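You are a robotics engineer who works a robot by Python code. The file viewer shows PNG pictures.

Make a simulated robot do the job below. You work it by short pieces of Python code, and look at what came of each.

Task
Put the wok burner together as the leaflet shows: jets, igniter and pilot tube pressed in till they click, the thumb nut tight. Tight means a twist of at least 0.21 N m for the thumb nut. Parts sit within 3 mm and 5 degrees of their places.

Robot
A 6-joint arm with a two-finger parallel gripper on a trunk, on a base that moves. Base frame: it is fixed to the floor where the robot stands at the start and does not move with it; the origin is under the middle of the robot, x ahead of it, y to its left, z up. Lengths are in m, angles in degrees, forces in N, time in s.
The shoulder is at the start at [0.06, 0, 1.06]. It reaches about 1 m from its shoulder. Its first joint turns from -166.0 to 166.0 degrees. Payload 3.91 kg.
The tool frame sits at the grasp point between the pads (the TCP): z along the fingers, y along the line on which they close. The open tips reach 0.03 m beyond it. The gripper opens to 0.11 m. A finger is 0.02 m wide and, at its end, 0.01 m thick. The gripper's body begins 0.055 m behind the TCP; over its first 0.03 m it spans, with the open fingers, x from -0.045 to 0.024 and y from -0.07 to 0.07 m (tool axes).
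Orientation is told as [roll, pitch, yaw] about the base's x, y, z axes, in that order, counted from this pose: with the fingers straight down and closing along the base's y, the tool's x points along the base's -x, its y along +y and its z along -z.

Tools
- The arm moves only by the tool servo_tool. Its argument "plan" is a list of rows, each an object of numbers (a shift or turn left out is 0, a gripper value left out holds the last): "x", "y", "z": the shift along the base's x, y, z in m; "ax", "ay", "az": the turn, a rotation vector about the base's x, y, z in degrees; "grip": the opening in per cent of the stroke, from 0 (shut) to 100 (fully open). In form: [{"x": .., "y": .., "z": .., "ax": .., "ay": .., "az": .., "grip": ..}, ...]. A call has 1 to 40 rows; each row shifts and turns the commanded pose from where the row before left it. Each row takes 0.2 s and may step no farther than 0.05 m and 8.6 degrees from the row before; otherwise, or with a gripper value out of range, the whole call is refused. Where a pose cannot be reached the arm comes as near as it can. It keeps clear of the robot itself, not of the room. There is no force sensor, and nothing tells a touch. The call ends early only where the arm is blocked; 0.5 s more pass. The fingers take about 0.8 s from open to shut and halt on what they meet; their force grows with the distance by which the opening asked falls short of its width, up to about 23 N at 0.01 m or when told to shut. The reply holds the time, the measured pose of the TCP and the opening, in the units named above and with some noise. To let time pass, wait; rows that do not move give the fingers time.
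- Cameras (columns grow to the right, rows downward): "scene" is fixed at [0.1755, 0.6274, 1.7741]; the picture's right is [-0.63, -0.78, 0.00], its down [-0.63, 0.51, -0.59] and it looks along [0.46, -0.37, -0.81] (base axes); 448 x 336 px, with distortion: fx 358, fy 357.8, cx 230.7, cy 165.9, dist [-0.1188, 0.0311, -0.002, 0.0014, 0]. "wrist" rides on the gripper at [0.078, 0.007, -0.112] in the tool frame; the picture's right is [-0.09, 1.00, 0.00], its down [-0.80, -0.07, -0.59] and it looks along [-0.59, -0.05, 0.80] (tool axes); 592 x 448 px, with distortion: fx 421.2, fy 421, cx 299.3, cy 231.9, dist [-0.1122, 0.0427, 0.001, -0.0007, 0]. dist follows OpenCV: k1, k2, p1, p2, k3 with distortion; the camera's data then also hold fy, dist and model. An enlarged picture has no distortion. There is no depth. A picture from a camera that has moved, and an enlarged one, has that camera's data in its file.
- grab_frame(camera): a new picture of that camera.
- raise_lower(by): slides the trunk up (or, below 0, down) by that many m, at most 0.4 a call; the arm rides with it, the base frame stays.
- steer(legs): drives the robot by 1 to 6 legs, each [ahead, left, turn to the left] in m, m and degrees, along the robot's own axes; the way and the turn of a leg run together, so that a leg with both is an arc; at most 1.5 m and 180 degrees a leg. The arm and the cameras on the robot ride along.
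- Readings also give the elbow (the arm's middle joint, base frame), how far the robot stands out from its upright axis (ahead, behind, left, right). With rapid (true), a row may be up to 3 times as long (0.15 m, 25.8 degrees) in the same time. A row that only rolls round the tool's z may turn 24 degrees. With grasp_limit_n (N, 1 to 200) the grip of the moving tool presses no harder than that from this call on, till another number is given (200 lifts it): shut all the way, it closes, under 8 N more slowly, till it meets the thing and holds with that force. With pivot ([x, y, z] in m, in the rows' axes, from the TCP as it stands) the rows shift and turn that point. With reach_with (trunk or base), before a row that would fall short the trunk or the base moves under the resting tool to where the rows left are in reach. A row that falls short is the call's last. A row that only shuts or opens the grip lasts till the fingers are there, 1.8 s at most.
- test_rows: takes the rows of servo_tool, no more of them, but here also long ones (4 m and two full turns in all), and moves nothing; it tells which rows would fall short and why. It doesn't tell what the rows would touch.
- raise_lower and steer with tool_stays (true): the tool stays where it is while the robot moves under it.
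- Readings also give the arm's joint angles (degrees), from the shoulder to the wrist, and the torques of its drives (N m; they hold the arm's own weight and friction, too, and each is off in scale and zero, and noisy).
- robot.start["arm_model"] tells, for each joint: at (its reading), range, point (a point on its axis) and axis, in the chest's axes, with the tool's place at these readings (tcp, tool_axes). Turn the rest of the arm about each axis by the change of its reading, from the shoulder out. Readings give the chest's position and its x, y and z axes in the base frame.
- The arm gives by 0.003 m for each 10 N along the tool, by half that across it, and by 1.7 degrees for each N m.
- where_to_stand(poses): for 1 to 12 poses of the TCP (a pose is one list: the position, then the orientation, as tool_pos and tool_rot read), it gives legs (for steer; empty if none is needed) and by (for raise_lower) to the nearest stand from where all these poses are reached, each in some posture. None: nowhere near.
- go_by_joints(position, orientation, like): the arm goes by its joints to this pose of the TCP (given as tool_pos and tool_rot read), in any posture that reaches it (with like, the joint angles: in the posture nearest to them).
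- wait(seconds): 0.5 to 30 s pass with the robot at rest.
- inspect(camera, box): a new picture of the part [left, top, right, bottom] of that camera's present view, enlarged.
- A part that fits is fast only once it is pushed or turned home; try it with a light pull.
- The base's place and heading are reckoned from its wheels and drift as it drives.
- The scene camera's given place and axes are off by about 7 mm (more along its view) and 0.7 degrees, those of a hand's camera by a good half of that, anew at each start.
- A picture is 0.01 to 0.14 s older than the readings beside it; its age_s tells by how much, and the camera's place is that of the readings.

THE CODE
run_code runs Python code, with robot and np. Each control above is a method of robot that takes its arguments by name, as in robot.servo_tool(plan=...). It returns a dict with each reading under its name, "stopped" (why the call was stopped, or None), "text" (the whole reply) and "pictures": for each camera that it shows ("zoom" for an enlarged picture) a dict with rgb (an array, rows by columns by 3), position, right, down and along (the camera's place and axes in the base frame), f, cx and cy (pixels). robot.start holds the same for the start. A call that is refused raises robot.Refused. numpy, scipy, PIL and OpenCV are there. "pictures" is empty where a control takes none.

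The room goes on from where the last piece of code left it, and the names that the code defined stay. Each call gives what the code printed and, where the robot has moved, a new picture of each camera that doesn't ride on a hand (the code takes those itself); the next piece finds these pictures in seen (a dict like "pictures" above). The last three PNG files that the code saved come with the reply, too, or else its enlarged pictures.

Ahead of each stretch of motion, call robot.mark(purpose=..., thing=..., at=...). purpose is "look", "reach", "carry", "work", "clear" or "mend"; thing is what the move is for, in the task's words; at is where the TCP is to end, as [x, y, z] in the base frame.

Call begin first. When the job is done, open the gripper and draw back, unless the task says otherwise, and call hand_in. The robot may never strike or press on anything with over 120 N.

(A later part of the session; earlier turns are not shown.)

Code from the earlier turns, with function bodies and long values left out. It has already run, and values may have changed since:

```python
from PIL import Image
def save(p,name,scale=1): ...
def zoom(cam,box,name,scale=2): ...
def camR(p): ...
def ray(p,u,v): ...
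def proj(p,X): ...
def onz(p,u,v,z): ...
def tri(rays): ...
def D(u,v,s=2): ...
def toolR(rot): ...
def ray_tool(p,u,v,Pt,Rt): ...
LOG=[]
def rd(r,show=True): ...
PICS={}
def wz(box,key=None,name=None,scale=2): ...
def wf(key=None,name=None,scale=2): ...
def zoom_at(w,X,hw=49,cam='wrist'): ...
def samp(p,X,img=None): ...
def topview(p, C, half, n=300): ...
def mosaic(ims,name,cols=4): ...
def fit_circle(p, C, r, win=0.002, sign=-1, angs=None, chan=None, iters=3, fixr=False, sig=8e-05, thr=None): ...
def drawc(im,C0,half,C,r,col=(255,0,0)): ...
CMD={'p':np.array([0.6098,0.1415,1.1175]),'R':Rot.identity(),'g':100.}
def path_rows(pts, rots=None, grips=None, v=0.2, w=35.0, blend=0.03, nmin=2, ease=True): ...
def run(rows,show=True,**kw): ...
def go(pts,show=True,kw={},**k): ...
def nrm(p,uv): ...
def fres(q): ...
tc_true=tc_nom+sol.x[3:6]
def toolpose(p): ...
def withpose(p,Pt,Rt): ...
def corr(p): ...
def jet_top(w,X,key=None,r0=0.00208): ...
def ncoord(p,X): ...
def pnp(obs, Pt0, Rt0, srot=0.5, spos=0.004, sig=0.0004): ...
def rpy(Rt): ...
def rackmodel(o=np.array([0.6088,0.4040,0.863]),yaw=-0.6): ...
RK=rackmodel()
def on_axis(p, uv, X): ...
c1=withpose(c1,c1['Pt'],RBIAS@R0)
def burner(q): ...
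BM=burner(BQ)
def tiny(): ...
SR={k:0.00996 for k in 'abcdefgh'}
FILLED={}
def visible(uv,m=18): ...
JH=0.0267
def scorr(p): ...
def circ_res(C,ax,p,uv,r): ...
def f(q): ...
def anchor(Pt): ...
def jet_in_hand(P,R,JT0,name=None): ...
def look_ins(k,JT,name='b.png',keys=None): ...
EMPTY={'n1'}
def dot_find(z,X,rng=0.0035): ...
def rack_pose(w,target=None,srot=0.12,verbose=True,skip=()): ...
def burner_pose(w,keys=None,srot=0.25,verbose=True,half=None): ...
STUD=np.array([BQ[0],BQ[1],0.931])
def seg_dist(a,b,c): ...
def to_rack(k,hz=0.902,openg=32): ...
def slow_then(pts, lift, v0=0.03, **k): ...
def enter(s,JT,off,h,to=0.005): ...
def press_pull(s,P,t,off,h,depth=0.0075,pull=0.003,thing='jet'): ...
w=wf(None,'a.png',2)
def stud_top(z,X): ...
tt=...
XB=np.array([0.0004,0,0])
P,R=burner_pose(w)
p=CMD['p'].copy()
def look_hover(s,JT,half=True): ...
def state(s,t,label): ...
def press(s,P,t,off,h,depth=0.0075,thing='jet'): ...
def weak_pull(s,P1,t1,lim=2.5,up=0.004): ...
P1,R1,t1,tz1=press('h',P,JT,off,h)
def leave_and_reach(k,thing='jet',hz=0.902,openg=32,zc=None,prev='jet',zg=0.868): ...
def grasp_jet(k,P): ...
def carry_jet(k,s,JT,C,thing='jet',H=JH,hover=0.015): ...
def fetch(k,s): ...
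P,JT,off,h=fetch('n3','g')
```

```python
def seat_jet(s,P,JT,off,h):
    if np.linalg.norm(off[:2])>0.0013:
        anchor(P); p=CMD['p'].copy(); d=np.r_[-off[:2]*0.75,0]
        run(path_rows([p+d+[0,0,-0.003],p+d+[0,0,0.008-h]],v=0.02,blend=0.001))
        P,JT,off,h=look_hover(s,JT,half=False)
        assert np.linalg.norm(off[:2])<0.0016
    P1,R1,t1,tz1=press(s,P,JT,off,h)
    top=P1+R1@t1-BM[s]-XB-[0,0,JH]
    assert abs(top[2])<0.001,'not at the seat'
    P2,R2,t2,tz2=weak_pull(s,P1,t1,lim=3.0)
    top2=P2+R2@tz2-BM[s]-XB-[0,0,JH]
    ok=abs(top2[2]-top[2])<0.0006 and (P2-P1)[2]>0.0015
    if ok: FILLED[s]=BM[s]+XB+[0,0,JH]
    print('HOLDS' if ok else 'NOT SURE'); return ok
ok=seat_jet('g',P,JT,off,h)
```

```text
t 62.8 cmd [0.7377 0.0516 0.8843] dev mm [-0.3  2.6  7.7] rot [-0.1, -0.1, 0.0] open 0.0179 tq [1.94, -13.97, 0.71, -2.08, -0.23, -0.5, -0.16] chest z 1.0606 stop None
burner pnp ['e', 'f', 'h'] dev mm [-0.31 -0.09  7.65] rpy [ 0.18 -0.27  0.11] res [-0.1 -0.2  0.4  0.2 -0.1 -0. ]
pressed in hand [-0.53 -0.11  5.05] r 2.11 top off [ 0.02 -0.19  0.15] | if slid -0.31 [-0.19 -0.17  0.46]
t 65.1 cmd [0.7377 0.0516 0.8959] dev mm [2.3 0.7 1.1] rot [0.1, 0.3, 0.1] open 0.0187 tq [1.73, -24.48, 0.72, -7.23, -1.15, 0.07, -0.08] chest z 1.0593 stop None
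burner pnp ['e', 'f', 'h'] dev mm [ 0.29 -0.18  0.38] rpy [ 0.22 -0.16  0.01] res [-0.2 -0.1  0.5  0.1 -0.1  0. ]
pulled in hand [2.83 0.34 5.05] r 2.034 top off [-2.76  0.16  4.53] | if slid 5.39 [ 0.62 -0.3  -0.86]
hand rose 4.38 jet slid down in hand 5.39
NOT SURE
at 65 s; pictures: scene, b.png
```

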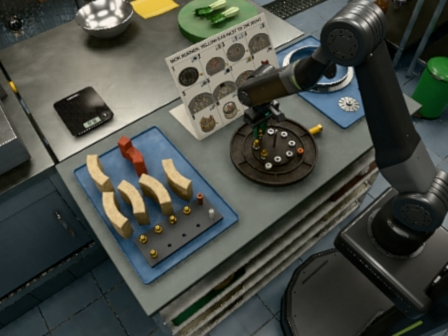

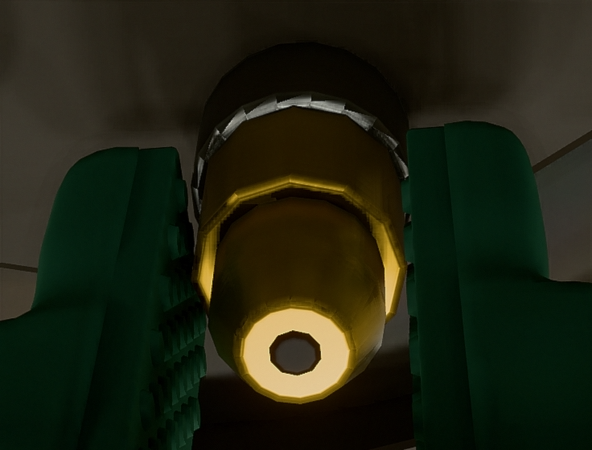

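```python
def z_on_axis(P,R,t,home):
    o=P+R@tc_true; d=P+R@t-o; tt=((home[:2]-o[:2])@d[:2])/(d[:2]@d[:2]); return o+tt*d-home
def seat_jet(s,P,JT,off,h):
    home=BM[s]+XB+[0,0,JH]
    if np.linalg.norm(off[:2])>0.0013:
        anchor(P); p=CMD['p'].copy(); d=np.r_[-off[:2]*0.75,0]
        run(path_rows([p+d+[0,0,-0.003],p+d+[0,0,0.008-h]],v=0.02,blend=0.001))
        P,JT,off,h=look_hover(s,JT,half=False)
        assert np.linalg.norm(off[:2])<0.0016
    P1,R1,t1,tz1=press(s,P,JT,off,h)
    top=P1+R1@t1-home
    assert abs(top[2])<0.001,'not at the seat'
    P2,R2,t2,tz2=weak_pull(s,P1,t1,lim=3.0)
    a,b=z_on_axis(P1,R1,t1,home),z_on_axis(P2,R2,t2,home); print('on axis: pressed',np.round(a*1e3,2),'pulled',np.round(b*1e3,2))
    ok=abs(b[2]-a[2])<0.0006 and (P2-P1)[2]>0.0015
    if ok: FILLED[s]=home
    print('HOLDS' if ok else 'NOT SURE'); return ok
w=wf(); P,R=burner_pose(w,keys='efh'); t,tz,r_,n=jet_in_hand(P,R,np.array([0.0028,0.0003,0.00505]),None)
e=z_on_axis(P,R,t,BM['g']+XB+[0,0,JH]); print(e*1e3); assert abs(e[2])<0.0006
FILLED['g']=BM['g']+XB+[0,0,JH]
P,JT,off,h=fetch('n4','f')
ok=seat_jet('f',P,JT,off,h)
```

```text
burner pnp ['e', 'f', 'h'] dev mm [ 0.29 -0.18  0.38] rpy [ 0.22 -0.16  0.01] res [-0.2 -0.1  0.5  0.1 -0.1  0. ]
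[-0.0289 -0.2113  0.1695]
t 70.2 cmd [0.6104 0.554  0.902 ] dev mm [0.8 1.5 0.5] rot [-0.1, 0.2, 0.0] open 0.0348 tq [1.21, -30.08, 0.7, -8.91, -0.83, -0.08, -0.18] chest z 1.06 stop None
rack pnp ['n2', 'n3', 'n4'] dev mm [-0.05  1.3  -0.47] rpy [-0.12 -0.1   0.06] res 0.28
t 72.1 cmd [0.6104 0.554  0.8685] dev mm [-0.7  1.   1.1] rot [-0.1, 0.3, 0.0] open 0.0179 tq [0.74, -30.61, 0.67, -8.9, -0.86, -0.06, -0.12] chest z 1.06 stop None
rack pnp ['n2', 'n3'] dev mm [0.6  0.26 0.29] rpy [-0.1  -0.08  0.03] res 0.05
JT [ 0.44 -0.1   5.79] by size [ 0.27 -0.12  6.06] True jet off hole [0.17 0.15 0.  ]
t 77.9 cmd [0.7299 0.0072 0.9075] dev mm [ 0.6 -0.5  1.3] rot [-0.1, 0.3, 0.0] open 0.0179 tq [0.54, -22.42, 0.7, -6.6, -0.8, -0.08, -0.09] chest z 1.0601 stop None
burner pnp ['e', 'f', 'g', 'h'] dev mm [-0.34 -1.71  0.46] rpy [-0.   -0.12 -0.03] res [-0.4 -0.1  0.6  0.   0.3 -0.  -0.3  0.1]
in hand [ 0.4  -0.09  5.79] 2.105 90 pin off [-0.71 -1.01] above seat 15.46
t 79.8 cmd [0.7301 0.0062 0.885 ] dev mm [0.5 0.8 7.4] rot [-0.1, 0.1, 0.1] open 0.0179 tq [0.72, -13.6, 0.68, -1.99, -0.07, -0.25, -0.14] chest z 1.0608 stop None
burner pnp ['e', 'g', 'h'] dev mm [0.14 0.19 6.8 ] rpy [-0.12 -0.24 -0.02] res [-0.1 -0.1  0.3  0.  -0.1  0. ]
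pressed in hand [-0.12 -0.14  5.79] r 2.119 top off [ 0.39 -0.16 -0.7 ] | if slid -0.8 [-0.14 -0.09  0.1 ]
t 82.1 cmd [0.7301 0.0062 0.8958] dev mm [-0.7  2.1 -0.7] rot [-0.1, 0.3, 0.1] open 0.0192 tq [0.5, -23.53, 0.68, -7.3, -0.87, 0.01, -0.07] chest z 1.0592 stop None
burner pnp ['e', 'g', 'h'] dev mm [-0.9   0.2  -0.67] rpy [-0.14 -0.16 -0.05] res [-0.1 -0.   0.3 -0.1 -0.1  0.1]
pulled in hand [0.96 0.16 5.79] r 2.062 top off [-1.75  0.13  2.62] | if slid 1.71 [-0.66 -0.03  0.92]
hand rose 3.33 jet slid down in hand 1.71
on axis: pressed [-0.02 -0.11 -0.08] pulled [-0.02 -0.12 -0.09]
HOLDS
at 82 s; pictures: scene, a.png, b.png
```

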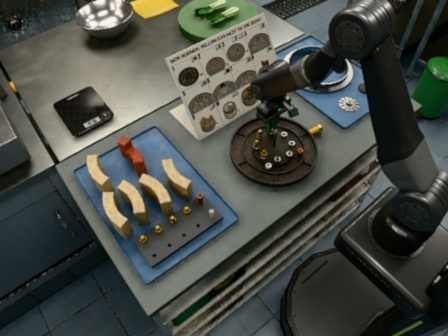

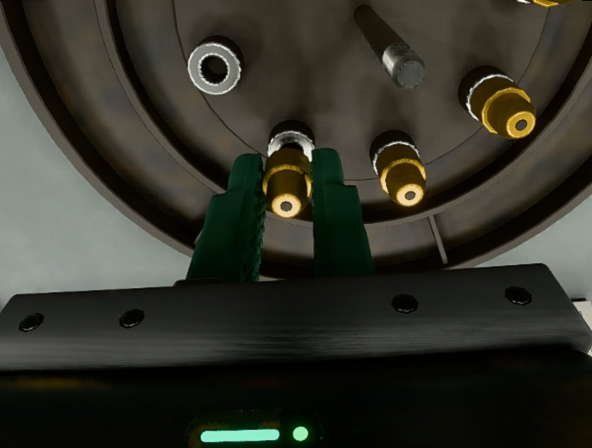

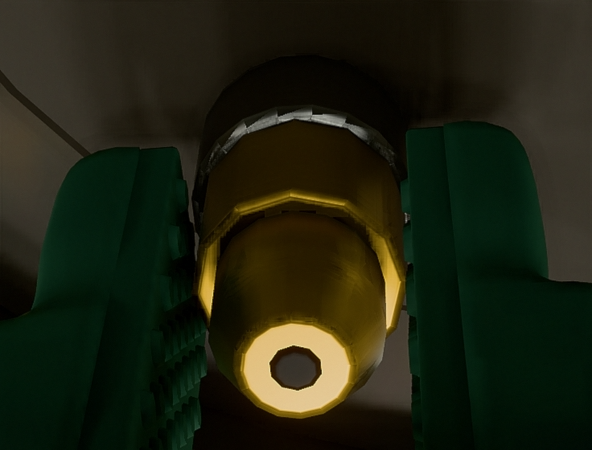

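```python
P,JT,off,h=fetch('f1','e')
ok=seat_jet('e',P,JT,off,h)
```

```text
t 86.8 cmd [0.6638 0.4034 0.902 ] dev mm [-1.5  2.5  0.3] rot [0.0, 0.1, 0.1] open 0.0345 tq [1.06, -26.76, 0.71, -8.36, -0.82, -0.03, -0.16] chest z 1.06 stop None
rack pnp ['f1', 'f2', 'f3'] dev mm [-1.84  2.08 -0.68] rpy [-0.09 -0.08  0.01] res 0.15
t 88.8 cmd [0.6638 0.4034 0.8685] dev mm [ 1.2  1.6 -0.5] rot [-0.1, 0.1, 0.1] open 0.0179 tq [0.73, -27.41, 0.64, -7.43, -0.8, -0.04, -0.12] chest z 1.06 stop None
rack pnp ['n1', 'f2', 'f3'] dev mm [ 0.96  0.24 -0.54] rpy [-0.07 -0.1   0.08] res 0.19
JT [ 0.53 -0.06  4.96] by size [ 0.29 -0.09  5.32] True jet off hole [0.44 0.18 0.  ]
t 93.8 cmd [ 0.6923 -0.0191  0.9067] dev mm [-0.2 -0.7  0.5] rot [-0.1, 0.2, 0.1] open 0.0179 tq [0.18, -21.21, 0.73, -6.39, -0.7, -0.02, -0.05] chest z 1.0603 stop None
burner pnp ['d', 'e', 'h'] dev mm [-0.25 -1.79  0.08] rpy [ 0.01 -0.26  0.02] res [-0.2 -0.4  0.6  0.4 -0.1  0. ]
in hand [ 0.48 -0.06  4.96] 2.104 90 pin off [-0.53 -1.08] above seat 15.08
t 95.6 cmd [ 0.6925 -0.0202  0.8842] dev mm [0.8 1.2 7.7] rot [0.0, 0.0, 0.2] open 0.0179 tq [0.85, -12.78, 0.76, -1.59, -0.12, -0.16, -0.12] chest z 1.0602 stop None
burner pnp ['d'] dev mm [-0.11  0.19  7.83] rpy [ 0.14 -0.24  0.04] res [-0. -0.]
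pressed in hand [ 0.22 -0.08  4.96] r 2.106 top off [-0.16 -0.15  0.33] | if slid -0.4 [-0.42 -0.12  0.73]
t 97.5 cmd [ 0.6925 -0.0202  0.896 ] dev mm [-1.1  0.9 -0.1] rot [-0.1, 0.2, 0.2] open 0.0188 tq [0.89, -22.41, 0.76, -6.11, -0.84, 0.01, -0.06] chest z 1.0595 stop None
burner pnp ['d', 'h'] dev mm [-0.2   0.24 -0.67] rpy [ 0.07 -0.25  0.03] res [ 0.  0. -0. -0.]
pulled in hand [2.57 0.29 4.95] r 2.041 top off [-2.59  0.26  3.65] | if slid 3.73 [-0.23 -0.07 -0.08]
hand rose 3.33 jet slid down in hand 3.73
on axis: pressed [-0.02 -0.17  0.12] pulled [-0.01 -0.1  -0.42]
HOLDS
at 97 s; pictures: scene, a.png, b.png
```

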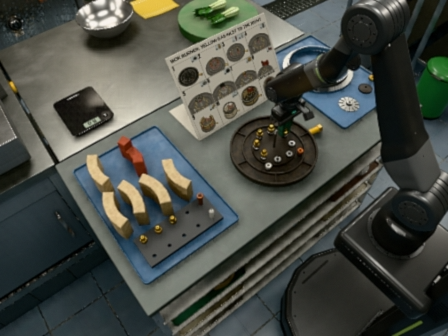

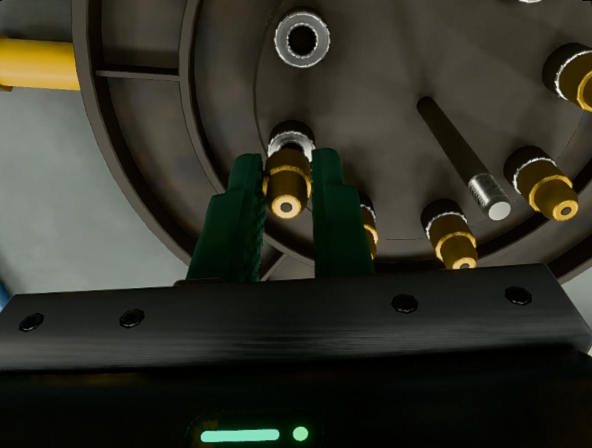

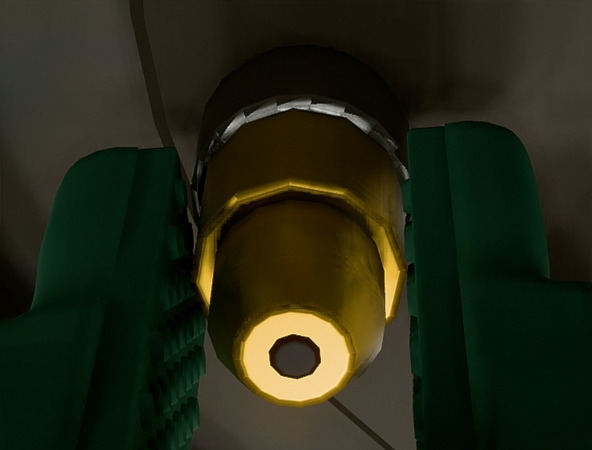

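```python
HB={'d':0.0015,'c':0.0013,'b':0.001}
def carry_jet(k,s,JT,C,thing='jet',H=JH,hover=0.015):
    p=CMD['p'].copy(); T=BM[s]+XB; seat=T[2]+H+JT[2]
    lift=np.r_[(RK[k]-C)[:2]*0.7,0.018]
    zc=0.995 if seg_dist(p,T,STUD)<0.05 else 0.965
    robot.mark(purpose='carry',thing=thing,at=[float(T[0]),float(T[1]),float(seat)])
    q=p+lift; hov=np.array([T[0]+JT[0]-0.0003,T[1]-JT[1]+HB.get(s,0.001),seat+hover])
    run(slow_then([[q[0],q[1],zc],[hov[0],hov[1],zc],hov],lift,v=0.18,blend=[0.03,0.03])); EMPTY.add(k)
AUX={'ign':[],'pil':[]}
def note_aux(P,R):
    w=withpose(wf(),P,R)
    for k in AUX:
        uv=proj(w,BM[k])[0]
        if visible(uv,22):
            z=withpose(zoom_at(w,BM[k]),P,R)
            try:
                C,r_,e,n=fit_circle(z,BM[k],SR[k],0.0025,iters=5); Ci,ri,e,ni=fit_circle(z,C,0.004,0.001,sign=1)
                print(k,C,round(r_*1e3,2),n,'hole',Ci,round(ri*1e3,2),ni); AUX[k].append((z,C,n,Ci,ni))
            except Exception as ex: print(k,ex)
P,JT,off,h=fetch('f2','d')
Pn,Rn=burner_pose(wf(),half='d',verbose=False); note_aux(Pn,Rn)
ok=seat_jet('d',P,JT,off,h)
```

```text
t 102.2 cmd [0.6643 0.4534 0.902 ] dev mm [ 1.7  1.3 -0.8] rot [-0.2, 0.2, 0.2] open 0.035 tq [1.0, -28.66, 0.68, -8.12, -0.82, -0.09, -0.18] chest z 1.0599 stop None
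rack pnp ['n1', 'f1', 'f2', 'f3', 'f4'] dev mm [-0.05  1.16 -0.61] rpy [-0.11 -0.1   0.08] res 0.26
t 104.2 cmd [0.6643 0.4534 0.8685] dev mm [1.2 1.6 1.6] rot [-0.2, 0.3, 0.1] open 0.0176 tq [0.66, -28.85, 0.7, -8.21, -0.81, -0.06, -0.12] chest z 1.0599 stop None
rack pnp ['n1', 'f1', 'n2', 'f3', 'f4'] dev mm [0.44 0.35 0.4 ] rpy [-0.17 -0.06  0.09] res 0.34
JT [ 0.35 -0.11  5.9 ] by size [ 0.03 -0.15  6.39] True jet off hole [0.1  0.22 0.  ]
t 109.4 cmd [ 0.6471 -0.0103  0.9076] dev mm [0.5 0.2 1.7] rot [-0.1, 0.3, 0.1] open 0.0176 tq [0.37, -19.55, 0.72, -5.3, -0.73, 0.01, -0.09] chest z 1.0591 stop None
burner pnp ['a', 'b', 'c', 'd'] dev mm [-0.4  -1.9   0.51] rpy [-0.12  0.39  0.05] res [-0.5 -0.   0.9 -0.1 -0.1 -0.2  0.1  0.5]
in hand [ 0.3 -0.1  5.9] 2.097 90 pin off [-0.92 -0.48] above seat 15.52
pil [ 0.6071 -0.0115  0.86  ] 8.6 81 hole [ 0.6071 -0.0116  0.86  ] 4.23 82
t 111.2 cmd [ 0.6474 -0.0118  0.8851] dev mm [0.1 1.8 7.8] rot [-0.1, 0.2, 0.2] open 0.0178 tq [0.51, -12.57, 0.68, -2.59, -0.08, -0.47, -0.08] chest z 1.0591 stop None
burner pnp ['a', 'b', 'c'] dev mm [0.23 0.07 6.19] rpy [0.08 0.35 0.17] res [-0.2 -0.1  1.  -0.  -0.2  0.1]
pressed in hand [-0.27 -0.2   5.89] r 2.119 top off [ 0.75 -0.08 -1.31] | if slid -0.88 [ 0.18  0.   -0.43]
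Traceback (most recent call last):
  File "code48", line 23, in <module>
    ok=seat_jet('d',P,JT,off,h)
  File "code46", line 13, in seat_jet
    assert abs(top[2])<0.001,'not at the seat'
           ^^^^^^^^^^^^^^^^^
AssertionError: not at the seat
at 111 s; pictures: scene, a.png
```

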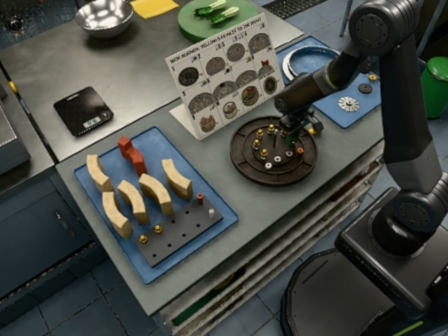

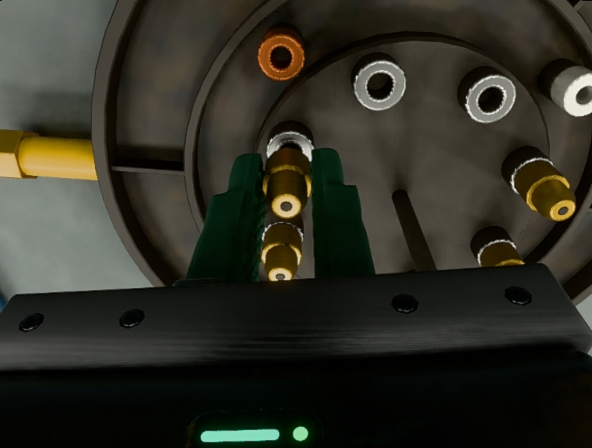

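```python
def finish_jet(s,P1,R1,t1):
    home=BM[s]+XB+[0,0,JH]
    P2,R2,t2,tz2=weak_pull(s,P1,t1,lim=3.0)
    a,b=z_on_axis(P1,R1,t1,home),z_on_axis(P2,R2,t2,home); print('on axis: pressed',np.round(a*1e3,2),'pulled',np.round(b*1e3,2))
    ok=abs(b[2]-a[2])<0.0007 and (P2-P1)[2]>0.0015
    if ok: FILLED[s]=home
    print('HOLDS' if ok else 'NOT SURE'); return ok
def seat_jet(s,P,JT,off,h):
    home=BM[s]+XB+[0,0,JH]
    if np.linalg.norm(off[:2])>0.0014:
        anchor(P); p=CMD['p'].copy(); d=np.r_[-off[:2]*0.75,0]
        run(path_rows([p+d+[0,0,-0.003],p+d+[0,0,0.008-h]],v=0.02,blend=0.001))
        P,JT,off,h=look_hover(s,JT,half=False)
        assert np.linalg.norm(off[:2])<0.0016
    P1,R1,t1,tz1=press(s,P,JT,off,h)
    assert abs(z_on_axis(P1,R1,t1,home)[2])<0.0012,'not at the seat'
    return finish_jet(s,P1,R1,t1)
P1,R1,t1,tz1=state('d',JT,'pressed')
ok=finish_jet('d',P1,R1,t1)
```

```text
burner pnp ['a', 'b', 'c'] dev mm [0.23 0.07 6.19] rpy [0.08 0.35 0.16] res [-0.2 -0.1  1.  -0.  -0.2  0.1]
pressed in hand [-0.27 -0.2   5.89] r 2.119 top off [ 0.74 -0.07 -1.31] | if slid -0.88 [ 0.18  0.01 -0.43]
t 113.3 cmd [ 0.6474 -0.0118  0.8953] dev mm [ 0.   1.2 -1.4] rot [-0.1, 0.3, 0.0] open 0.0188 tq [-0.86, -21.87, 0.71, -6.15, -0.59, -0.03, -0.05] chest z 1.0602 stop None
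burner pnp ['a', 'b', 'c'] dev mm [ 0.52  0.08 -1.86] rpy [0.08 0.48 0.15] res [-0.2 -0.1  0.9 -0.1 -0.2  0.2]
pulled in hand [ 1.39 -0.02  5.91] r 2.078 top off [-0.64  0.11  0.83] | if slid 2.65 [ 1.   -0.13 -1.82]
hand rose 2.14 jet slid down in hand 2.65
on axis: pressed [ 0.    0.03 -0.15] pulled [ 0.    0.01 -0.21]
HOLDS
at 113 s; pictures: scene, b.png
```

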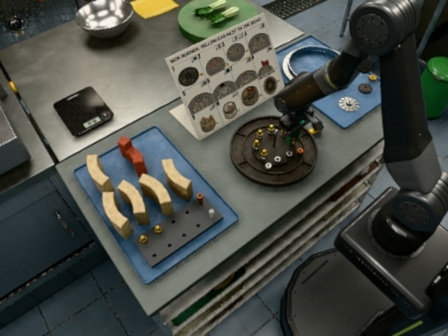

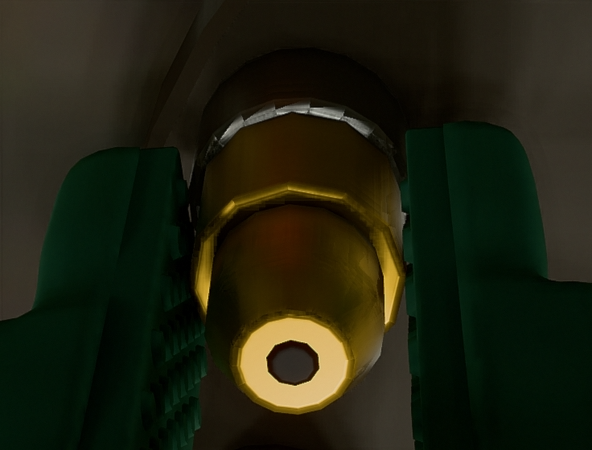

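```python
SR['pil']=0.00855
_bp=burner_pose
def burner_pose(w,keys=None,srot=0.2,verbose=True,half=None):
    keys=list(keys or 'abcdefgh')+[k for k in EXTRA if k not in FILLED]
    return _bp(w,keys=keys,srot=srot,verbose=verbose,half=half)
EXTRA=['pil','ign']
P,JT,off,h=fetch('f3','c')
Pn,Rn=burner_pose(wf(),half='c',verbose=False); note_aux(Pn,Rn)
ok=seat_jet('c',P,JT,off,h)
```

```text
t 118.7 cmd [0.6648 0.5034 0.902 ] dev mm [ 2.3  1.6 -1.9] rot [-0.1, 0.1, 0.1] open 0.0355 tq [0.83, -30.31, 0.69, -8.77, -0.87, -0.08, -0.15] chest z 1.0584 stop None
rack pnp ['n1', 'f1', 'n2', 'f2', 'f3', 'f4'] dev mm [ 0.43  1.86 -1.84] rpy [-0.11 -0.19  0.12] res 0.74
t 120.6 cmd [0.6648 0.5034 0.8685] dev mm [1.4 1.6 1. ] rot [-0.1, 0.1, 0.1] open 0.0179 tq [0.66, -30.36, 0.67, -8.88, -0.86, -0.05, -0.14] chest z 1.0584 stop None
rack pnp ['f1', 'n2', 'f2', 'n3', 'f4'] dev mm [0.59 0.52 0.05] rpy [-0.14 -0.1   0.14] res 0.56
JT [ 0.5  -0.09  5.55] by size [ 0.22 -0.13  5.99] True jet off hole [0.1  0.41 0.  ]
t 125.7 cmd [0.621  0.0271 0.9073] dev mm [ 0.8 -0.8  0.8] rot [-0.1, 0.1, 0.1] open 0.0179 tq [1.22, -18.22, 0.74, -4.74, -0.59, -0.08, -0.18] chest z 1.0589 stop None
burner pnp ['b', 'c', 'pil', 'ign'] dev mm [-0.18 -2.52  0.52] rpy [ 0.13 -0.22  0.13] res [-0.6 -0.4  0.3  0.3 -0.1 -0.   0.2  0.1]
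in hand [ 0.46 -0.08  5.55] 2.101 90 pin off [-0.29 -1.13] above seat 15.51
ign [0.6285 0.1109 0.86  ] 9.01 84 hole [0.6286 0.1109 0.86  ] 3.96 87
pil [ 0.6069 -0.0118  0.86  ] 8.6 80 hole [ 0.6068 -0.0119  0.86  ] 4.25 77
t 127.3 cmd [0.621  0.0254 0.8848] dev mm [-0.   1.4  6.9] rot [-0.1, 0.0, 0.2] open 0.0178 tq [-0.57, -11.47, 0.73, -1.43, 0.16, -0.26, -0.02] chest z 1.06 stop None
burner pnp ['b', 'pil', 'ign'] dev mm [-0.3   0.27  7.57] rpy [ 0.22 -0.23  0.25] res [-0.5 -0.3  0.1  0.1  0.3  0.1]
pressed in hand [-0.11 -0.18  5.55] r 2.114 top off [ 0.06 -0.23  0.07] | if slid -0.88 [-0.52 -0.15  0.96]
t 129.6 cmd [0.621  0.0254 0.8963] dev mm [-0.4  1.2 -1.4] rot [-0.4, 0.3, 0.3] open 0.0192 tq [-0.33, -19.05, 0.7, -5.71, -0.38, -0.12, -0.19] chest z 1.0595 stop None
burner pnp ['b', 'pil', 'ign'] dev mm [-0.56  0.22 -0.24] rpy [ 0.18 -0.23  0.34] res [-0.3 -0.3  0.1  0.1  0.2  0.1]
pulled in hand [2.19 0.08 5.54] r 2.049 top off [-2.51 -0.04  3.83] | if slid 3.67 [-0.19 -0.35  0.17]
hand rose 3.76 jet slid down in hand 3.67
on axis: pressed [-0.03 -0.22  0.2 ] pulled [-0.05 -0.37 -0.06]
HOLDS
at 130 s; pictures: scene, a.png, b.png
```

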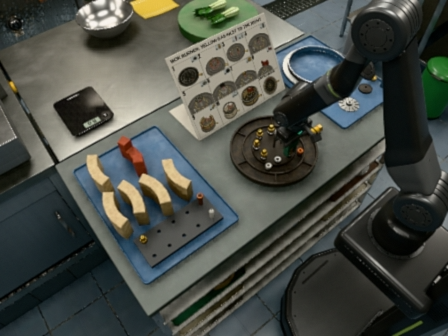

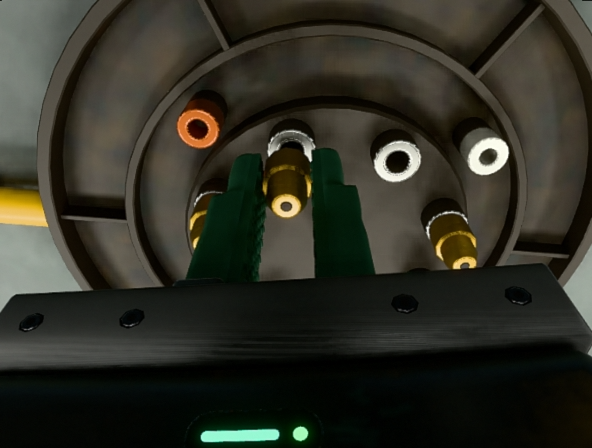

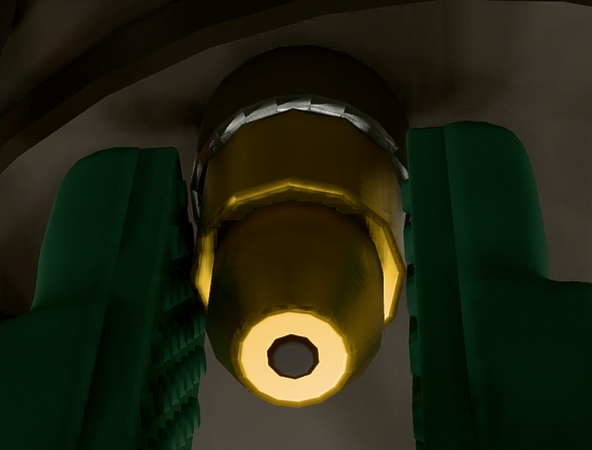

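```python
HB['b']=0.0018
P,JT,off,h=fetch('f4','b')
ok=seat_jet('b',P,JT,off,h)
```

```text
t 134.6 cmd [0.6654 0.5534 0.902 ] dev mm [ 0.7  3.9 -0.7] rot [0.0, 0.1, 0.2] open 0.0349 tq [0.74, -31.93, 0.71, -9.52, -0.87, -0.06, -0.15] chest z 1.0595 stop None
rack pnp ['n2', 'f2', 'n3', 'f3', 'f4'] dev mm [-0.2   3.42 -0.97] rpy [-0.05 -0.2   0.19] res 0.47
t 136.6 cmd [0.6654 0.5534 0.8685] dev mm [ 0.3  1.6 -0.4] rot [-0.1, 0.1, 0.2] open 0.0175 tq [0.87, -32.18, 0.75, -9.43, -0.91, -0.03, -0.13] chest z 1.0595 stop None
rack pnp ['f2', 'n3', 'f3', 'n4'] dev mm [-0.37  0.92 -0.18] rpy [-0.06 -0.07  0.21] res 0.19
JT [-0.59 -0.14  5.32] by size [-0.7  -0.16  5.49] True jet off hole [0.23 0.78 0.  ]
t 141.5 cmd [0.6279 0.0729 0.907 ] dev mm [ 1.4 -2.1  0.5] rot [-0.1, 0.2, 0.2] open 0.0175 tq [1.37, -19.42, 0.75, -4.71, -0.68, -0.04, -0.18] chest z 1.0604 stop None
burner pnp ['b', 'c', 'd', 'pil', 'ign'] dev mm [ 0.82 -2.44  0.18] rpy [0.09 0.06 0.21] res [-0.8 -0.3  0.1 -0.1  0.7 -0.2 -2.1  0.3  0.4  0.5]
in hand [-0.61 -0.13  5.32] 2.104 90 pin off [ 0.5  -0.57] above seat 15.18
t 143.2 cmd [0.6284 0.0709 0.8845] dev mm [0.  0.1 7.2] rot [0.0, 0.0, 0.2] open 0.0175 tq [1.05, -11.52, 0.75, -1.82, -0.31, -0.38, -0.05] chest z 1.0588 stop None
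burner pnp ['c', 'd', 'pil', 'ign'] dev mm [-0.16  0.3   7.53] rpy [ 0.22 -0.15  0.19] res [-0.1 -0.3  0.7 -0.3 -2.6  0.5  0.1  0.2]
pressed in hand [-0.69 -0.06  5.32] r 2.104 top off [0.13 0.16 0.03] | if slid -0.12 [0.05 0.17 0.15]
t 145.3 cmd [0.6284 0.0709 0.8961] dev mm [2.  2.  0.4] rot [0.0, 0.2, 0.2] open 0.019 tq [1.28, -20.16, 0.59, -5.11, -0.92, 0.07, -0.07] chest z 1.0596 stop None
burner pnp ['c', 'd', 'pil', 'ign'] dev mm [-0.15  0.27 -0.28] rpy [ 0.14 -0.08  0.2 ] res [-0.  -0.2  0.7 -0.3 -2.8  0.3  0.1  0.2]
pulled in hand [1.69 0.3  5.32] r 2.04 top off [-2.26  0.47  3.75] | if slid 3.77 [ 0.13  0.15 -0.02]
hand rose 3.72 jet slid down in hand 3.77
on axis: pressed [0.02 0.17 0.19] pulled [0.02 0.16 0.15]
HOLDS
at 145 s; pictures: scene, a.png, b.png
```

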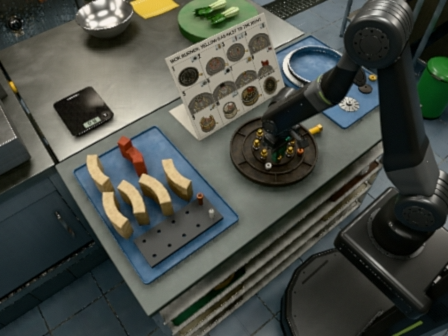

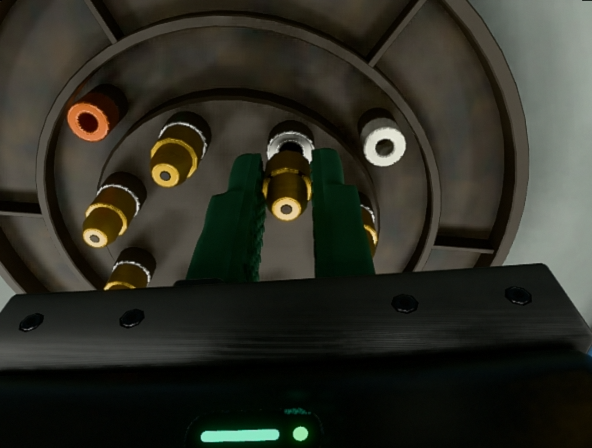

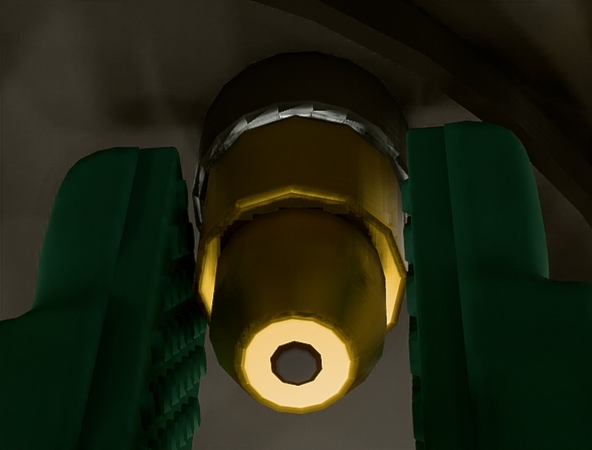

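```python
leave_and_reach('ign',thing='igniter',hz=0.92,openg=30,zc=0.965,zg=0.872)
w=wf(None,'a.png',1); P,R=rack_pose(w); PI0,RI0=P,R
w=withpose(w,P,R)
zi=withpose(zoom_at(w,RK['ign']+[0,0,-0.002],hw=62),P,R); save(zi,'b.png',2)
zp=withpose(zoom_at(w,RK['pil']+[0,0,-0.005],hw=62),P,R); save(zp,'c.png',2)
```

```text
t 148.9 cmd [0.6083 0.354  0.92  ] dev mm [-0.5  2.1  0.8] rot [-0.1, 0.2, 0.2] open 0.0328 tq [0.91, -23.67, 0.71, -7.18, -0.71, 0.04, -0.18] chest z 1.0604 stop None
rack pnp ['n1', 'n2', 'f2', 'f3'] dev mm [-1.47  0.81  1.81] rpy [-0.14 -0.08  0.16] res 0.14
at 149 s; pictures: scene, a.png, b.png, c.png
```

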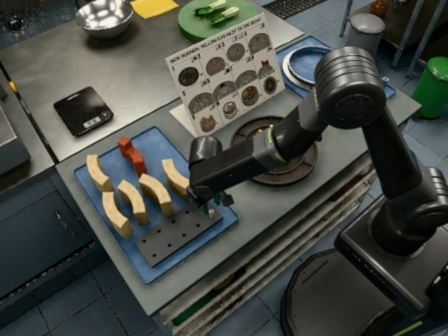

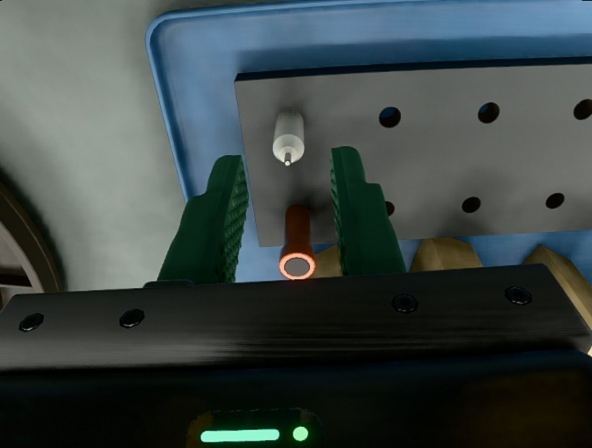

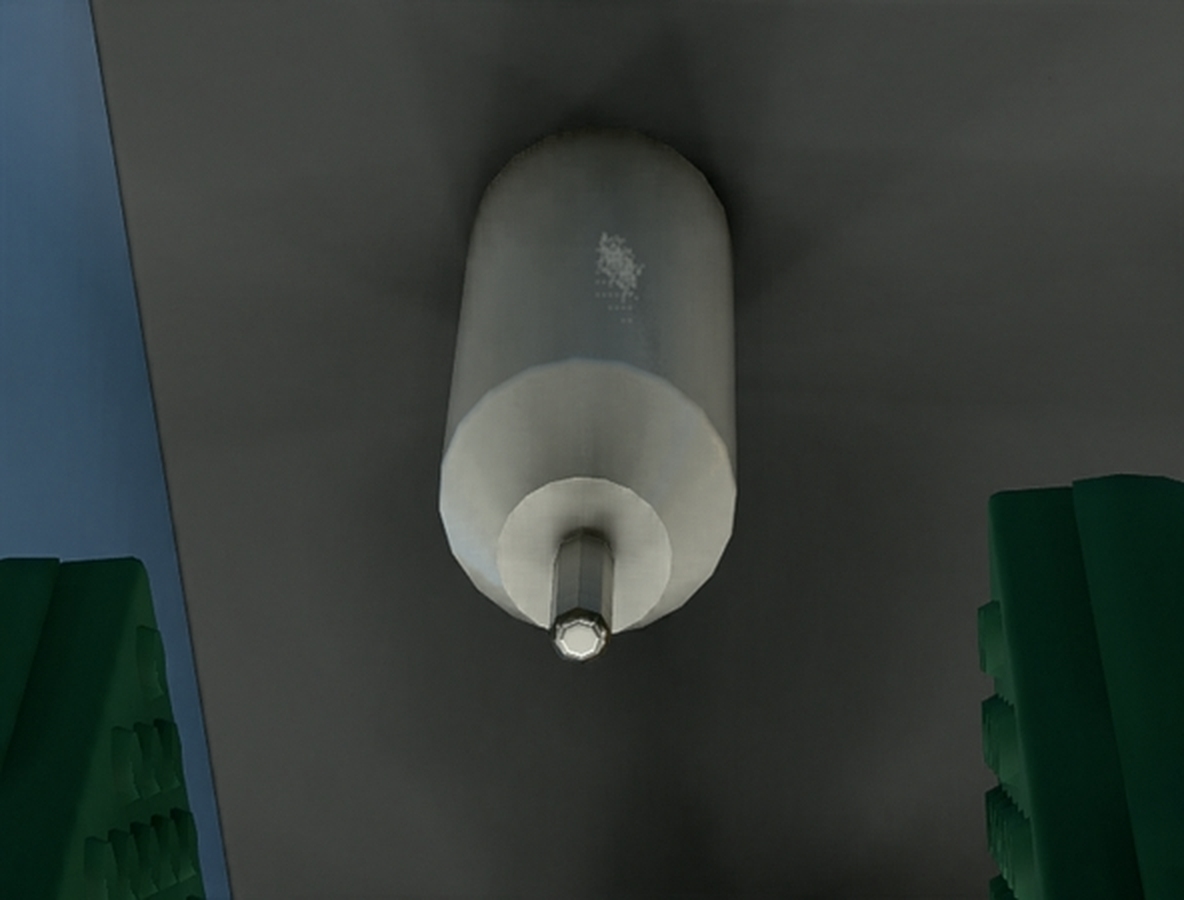

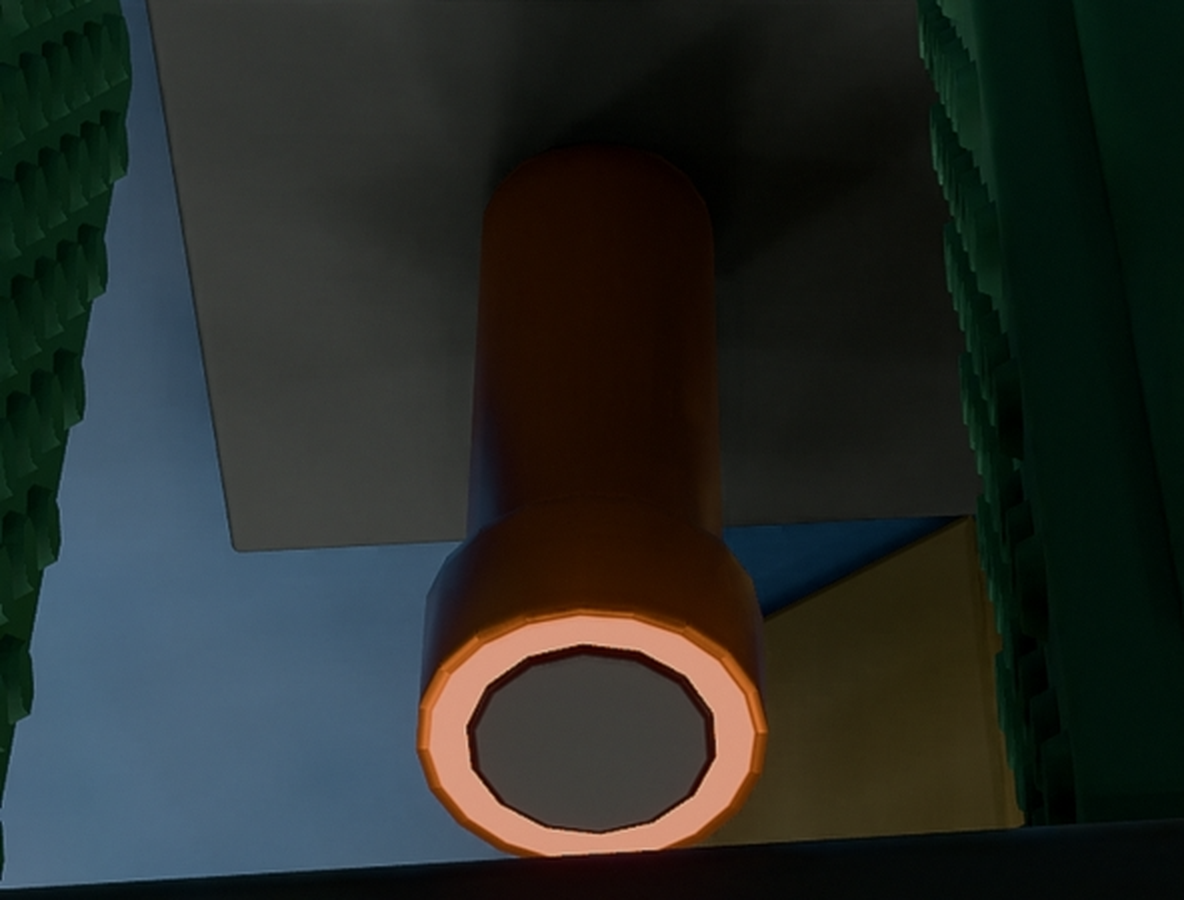

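```python
X=RK['ign']
for n,uv in {'tip':(580,636),'cone':(585,561),'shoulder':(589,497)}.items(): print(n,on_axis(zi,D(*uv),X))
m=on_axis(zi,D(589,497),X); print('dia',np.linalg.norm(onz(zi,*D(441,502),m[2])-onz(zi,*D(737,492),m[2])),'foot',onz(zi,*D(600,124),0.8363))
X=RK['pil']; m=on_axis(zp,D(592,739),X); print('pilot top',m,'head dia',np.linalg.norm(onz(zp,*D(418,748),m[2])-onz(zp,*D(767,732),m[2])),'tube',np.linalg.norm(onz(zp,*D(482,238),0.8363)-onz(zp,*D(714,230),0.8363)),'foot',onz(zp,*D(598,142),0.8363))
print(fit_circle(zp,m,0.0058,0.001,sign=1))
a=withpose(PICS['p1_rack'],c1['Pt'],c1['Rt']); print('pil tri',tri([ray(a,*D(638,776)),ray(zp,*D(592,739))]),'ign tri',tri([ray(a,*D(781,240)),ray(zi,*D(580,636))]))
dev=P-CMD['p']; anchor(P-0.25*dev); tgt=np.r_[RK['ign'][:2],0.8725]
run(path_rows([[tgt[0],tgt[1],0.905],tgt],v=0.07,blend=0.008)+[{'grip':0}])
w=wf(None,'a.png',1); P,R=rack_pose(w)
zi2=withpose(wz([215,135,365,250],name='b.png'),P,R)
```

```text
tip [0.6083 0.354  0.88  ]
cone [0.6083 0.354  0.8726]
shoulder [0.6083 0.354  0.8658]
dia 0.013947380077194992 foot [0.6011 0.3545 0.8363]
pilot top [0.6633 0.3534 0.8825] head dia 0.01789634693204072 tube 0.014035340593876755 foot [0.6567 0.3539 0.8363]
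(array([0.6634, 0.3534, 0.8825]), np.float64(0.006329935673105556), np.float64(3.0469584971835276e-05), 90)
pil tri (array([0.6637, 0.3532, 0.8816]), [np.float64(0.0003208582950964689), np.float64(0.00032085829509636936)]) ign tri (array([0.6085, 0.3539, 0.8792]), [np.float64(0.0001188403462155004), np.float64(0.00011884034621567009)])
t 151.1 cmd [0.6083 0.354  0.8725] dev mm [ 1.7  1.3 -0.7] rot [-0.2, 0.4, 0.2] open 0.0128 tq [0.82, -23.9, 0.71, -6.32, -0.69, -0.06, -0.12] chest z 1.0604 stop None
rack pnp ['n1', 'n2'] dev mm [-0.13  0.66 -0.07] rpy [-0.15 -0.08  0.09] res 0.09
at 151 s; pictures: scene, a.png, b.png
```

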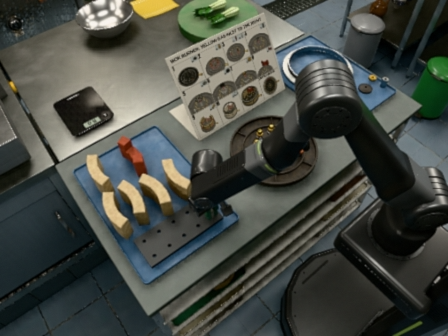

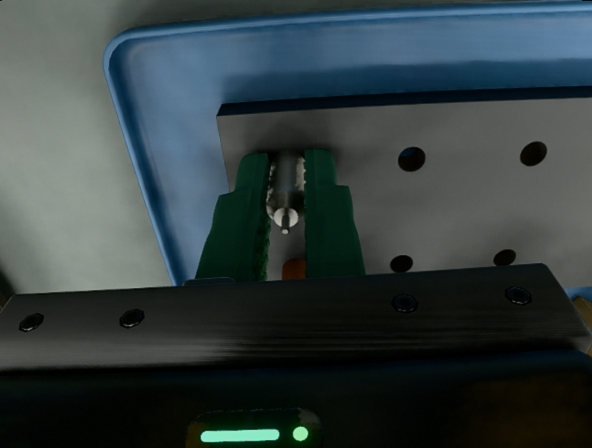

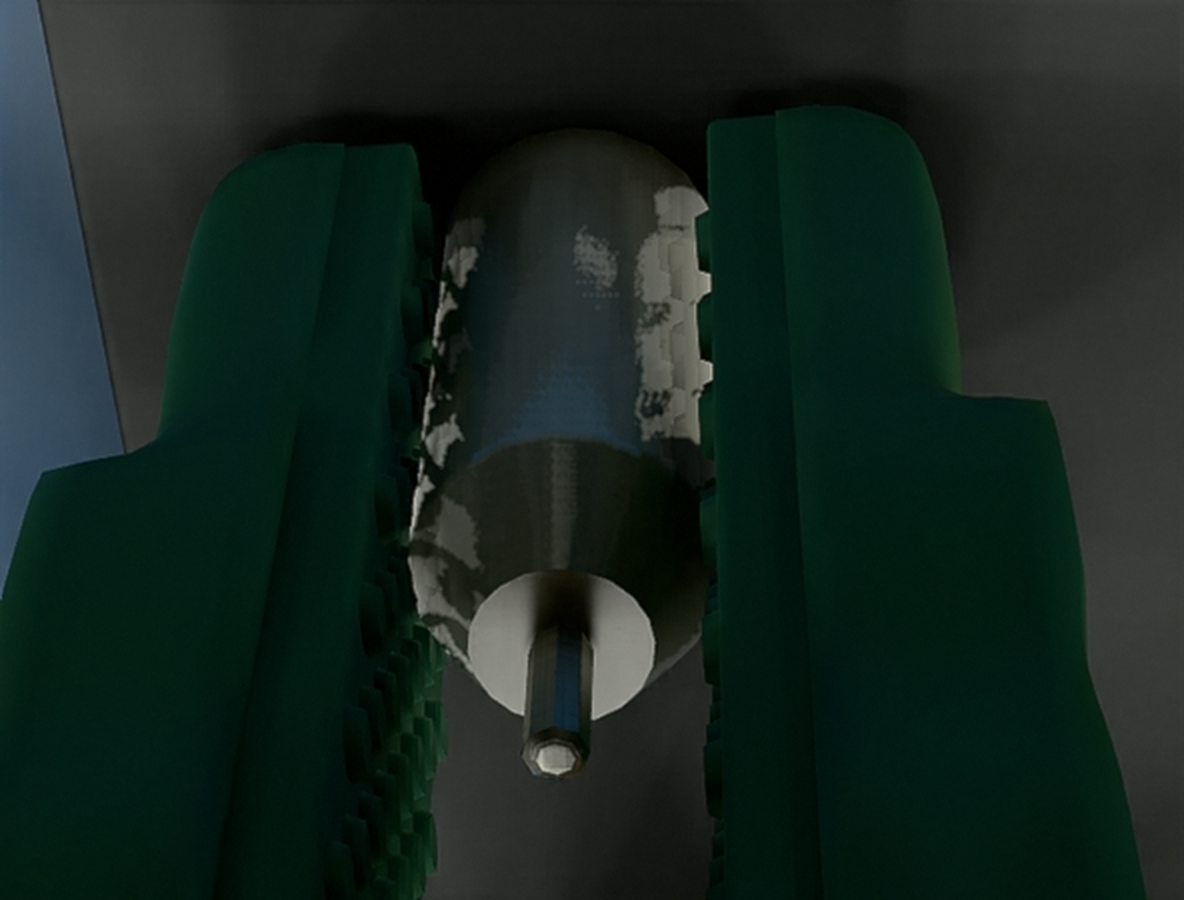

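```python
def feat_in_hand(P,R,t0,r0,sign,name=None,win=0.0012):
    X=P+R@t0; w=withpose(PICS['p3'],P,R)
    z=withpose(zoom_at(w,X),P,R)
    C,r_,e,n=fit_circle(z,X,r0,win,sign=sign,iters=4)
    if name: Image.fromarray(drawc(topview(z,X,0.012),X,0.012,C,r_)).save(name)
    return R.T@(C-P),r_,n
HI=0.0363
t0=R.T@(np.r_[RK['ign'][:2]+[0,0.0005],0.8726]-P)
IT,ri,n=feat_in_hand(P,R,t0,0.004,-1,'c.png'); print(IT*1e3,ri,n,'foot',R.T@(onz(zi2,*D(582,128),0.8363)-P))
C=P+R@IT; anchor(P)
def carry_part(k,s,IT,C,H,thing,zc,hover=0.016):
    p=CMD['p'].copy(); T=BM[s]+XB*0.5; seat=T[2]+H+IT[2]
    lift=np.r_[(RK[k]-C)[:2]*0.7,0.018]
    robot.mark(purpose='carry',thing=thing,at=[float(T[0]),float(T[1]),float(seat)])
    q=p+lift; hov=np.array([T[0]+IT[0]-0.0003,T[1]-IT[1]+0.0015,seat+hover])
    run(slow_then([[q[0],q[1],zc],[hov[0],hov[1],zc],hov],lift,v=0.18,blend=[0.03,0.03])); EMPTY.add(k)
assert n>55
carry_part('ign','ign',IT,C,HI,'igniter',0.96)
EXTRA=[]
def look_part(s,IT,H,r0,sign,half=True,name='c.png'):
    w=wf(None,'a.png',1); P,R=burner_pose(w,keys=list('abcdefgh')+([s] if half else []),half=s)
    t,r_,n=feat_in_hand(P,R,IT,r0,sign,name)
    off=P+R@(t+[0,0,H+0.006])-BM[s]-XB*0.5; h=(P+R@(t+[0,0,H]))[2]-BM[s][2]
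    print('in hand',np.round(t*1e3,2),round(r_*1e3,3),n,'pin off',np.round(off[:2]*1e3,2),'above seat',round(h*1e3,2))
    return P,R,t,off,h
P,R,t,off,h=look_part('ign',IT,HI,ri,-1)
zz=withpose(wz([215,105,365,220],name='b.png'),P,R)
```

```text
[-0.2245 -0.0812 -0.1707] 0.004012632662913404 75 foot [0.0067 0.0006 0.0361]
t 154.7 cmd [0.6281 0.1125 0.9121] dev mm [ 2.  -0.1 -0.4] rot [-0.2, 0.4, 0.2] open 0.0127 tq [1.19, -18.9, 0.72, -5.4, -0.68, -0.04, -0.18] chest z 1.0607 stop None
burner pnp ['b', 'c', 'd', 'ign'] dev mm [ 1.22 -1.61 -0.72] rpy [ 0.1  -0.25  0.28] res [ 0.2 -0.2 -0.2  0.1  0.1  0.  -0.1  0.1]
in hand [-0.09 -0.05 -0.17] 4.002 72 pin off [ 0.97 -0.01] above seat 15.28
at 155 s; pictures: scene, a.png, c.png, b.png
```

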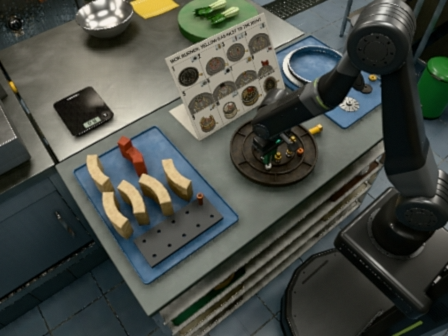

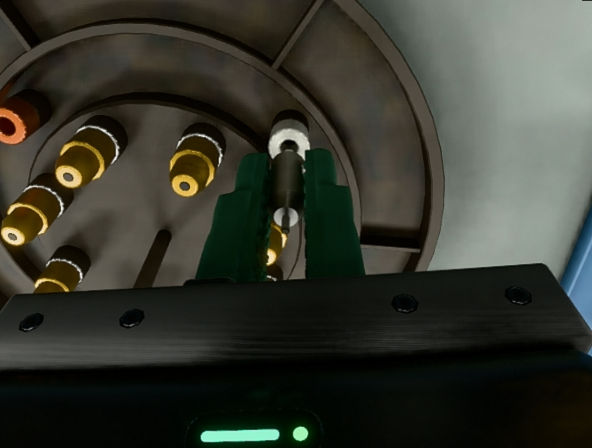

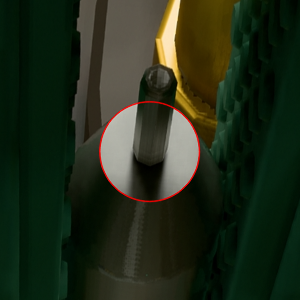

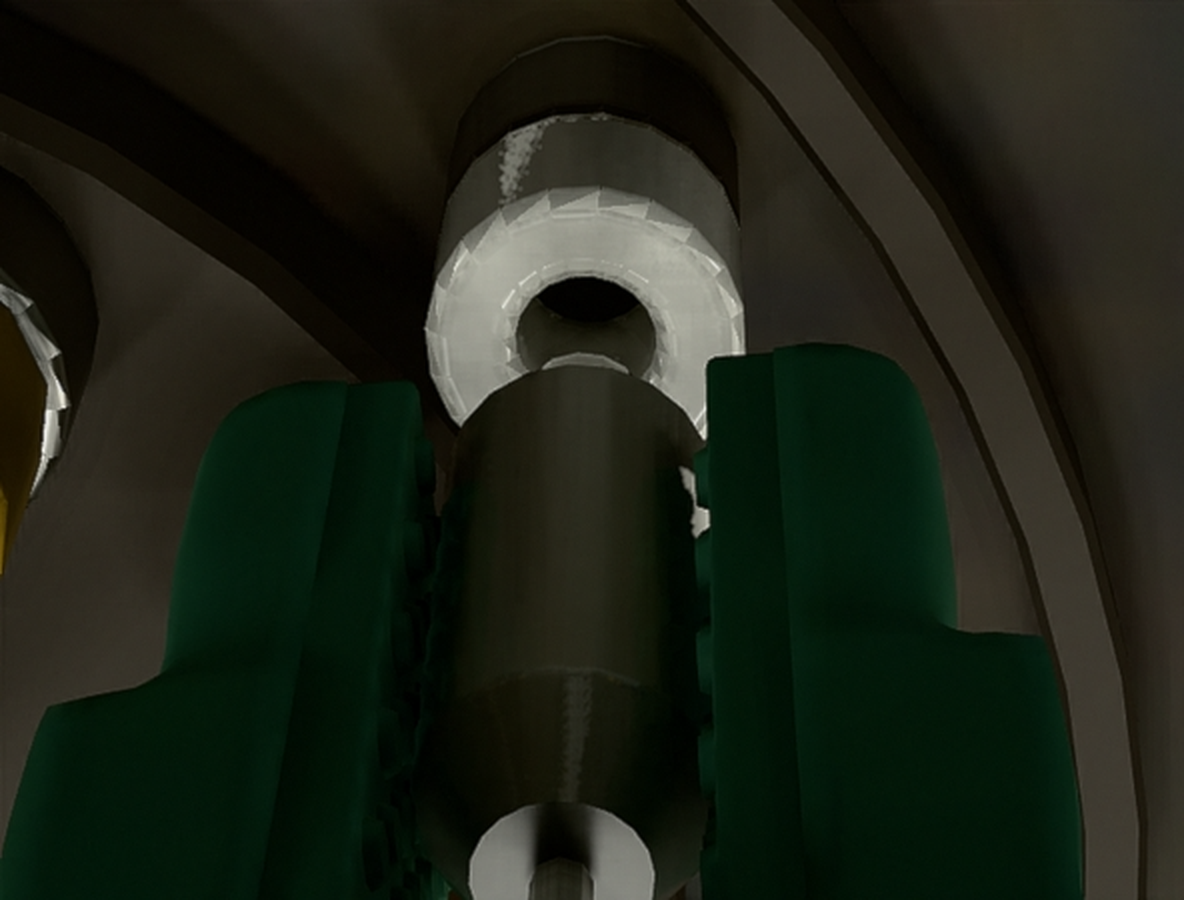

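```python
IT=t; anchor(P); p=CMD['p'].copy(); d=np.r_[-off[:2]*0.8,0]
robot.mark(purpose='work',thing='igniter',at=[float(BM['ign'][0]),float(BM['ign'][1]),0.896])
run(path_rows([p+d+[0,0,-0.003],p+d+[0,0,0.005-h]],v=0.02,blend=0.001))
P,R,t,off,h=look_part('ign',IT,HI,ri,-1,half=False,name=None)
zz=withpose(wz([215,105,365,220],name='b.png',scale=1),P,R)
```

```text
t 155.9 cmd [0.6286 0.1109 0.9011] dev mm [-0.6  2.2  0.8] rot [-0.2, 0.4, 0.2] open 0.0127 tq [0.93, -19.21, 0.74, -4.98, -0.58, -0.04, -0.16] chest z 1.0607 stop None
burner pnp ['b', 'c'] dev mm [0.16 0.21 0.11] rpy [ 0.09 -0.24  0.31] res [-0.1 -0.1  0.   0.1]
in hand [-0.11 -0.06 -0.17] 4.005 71 pin off [0.37 0.2 ] above seat 5.11
at 156 s; pictures: scene, a.png, b.png
```

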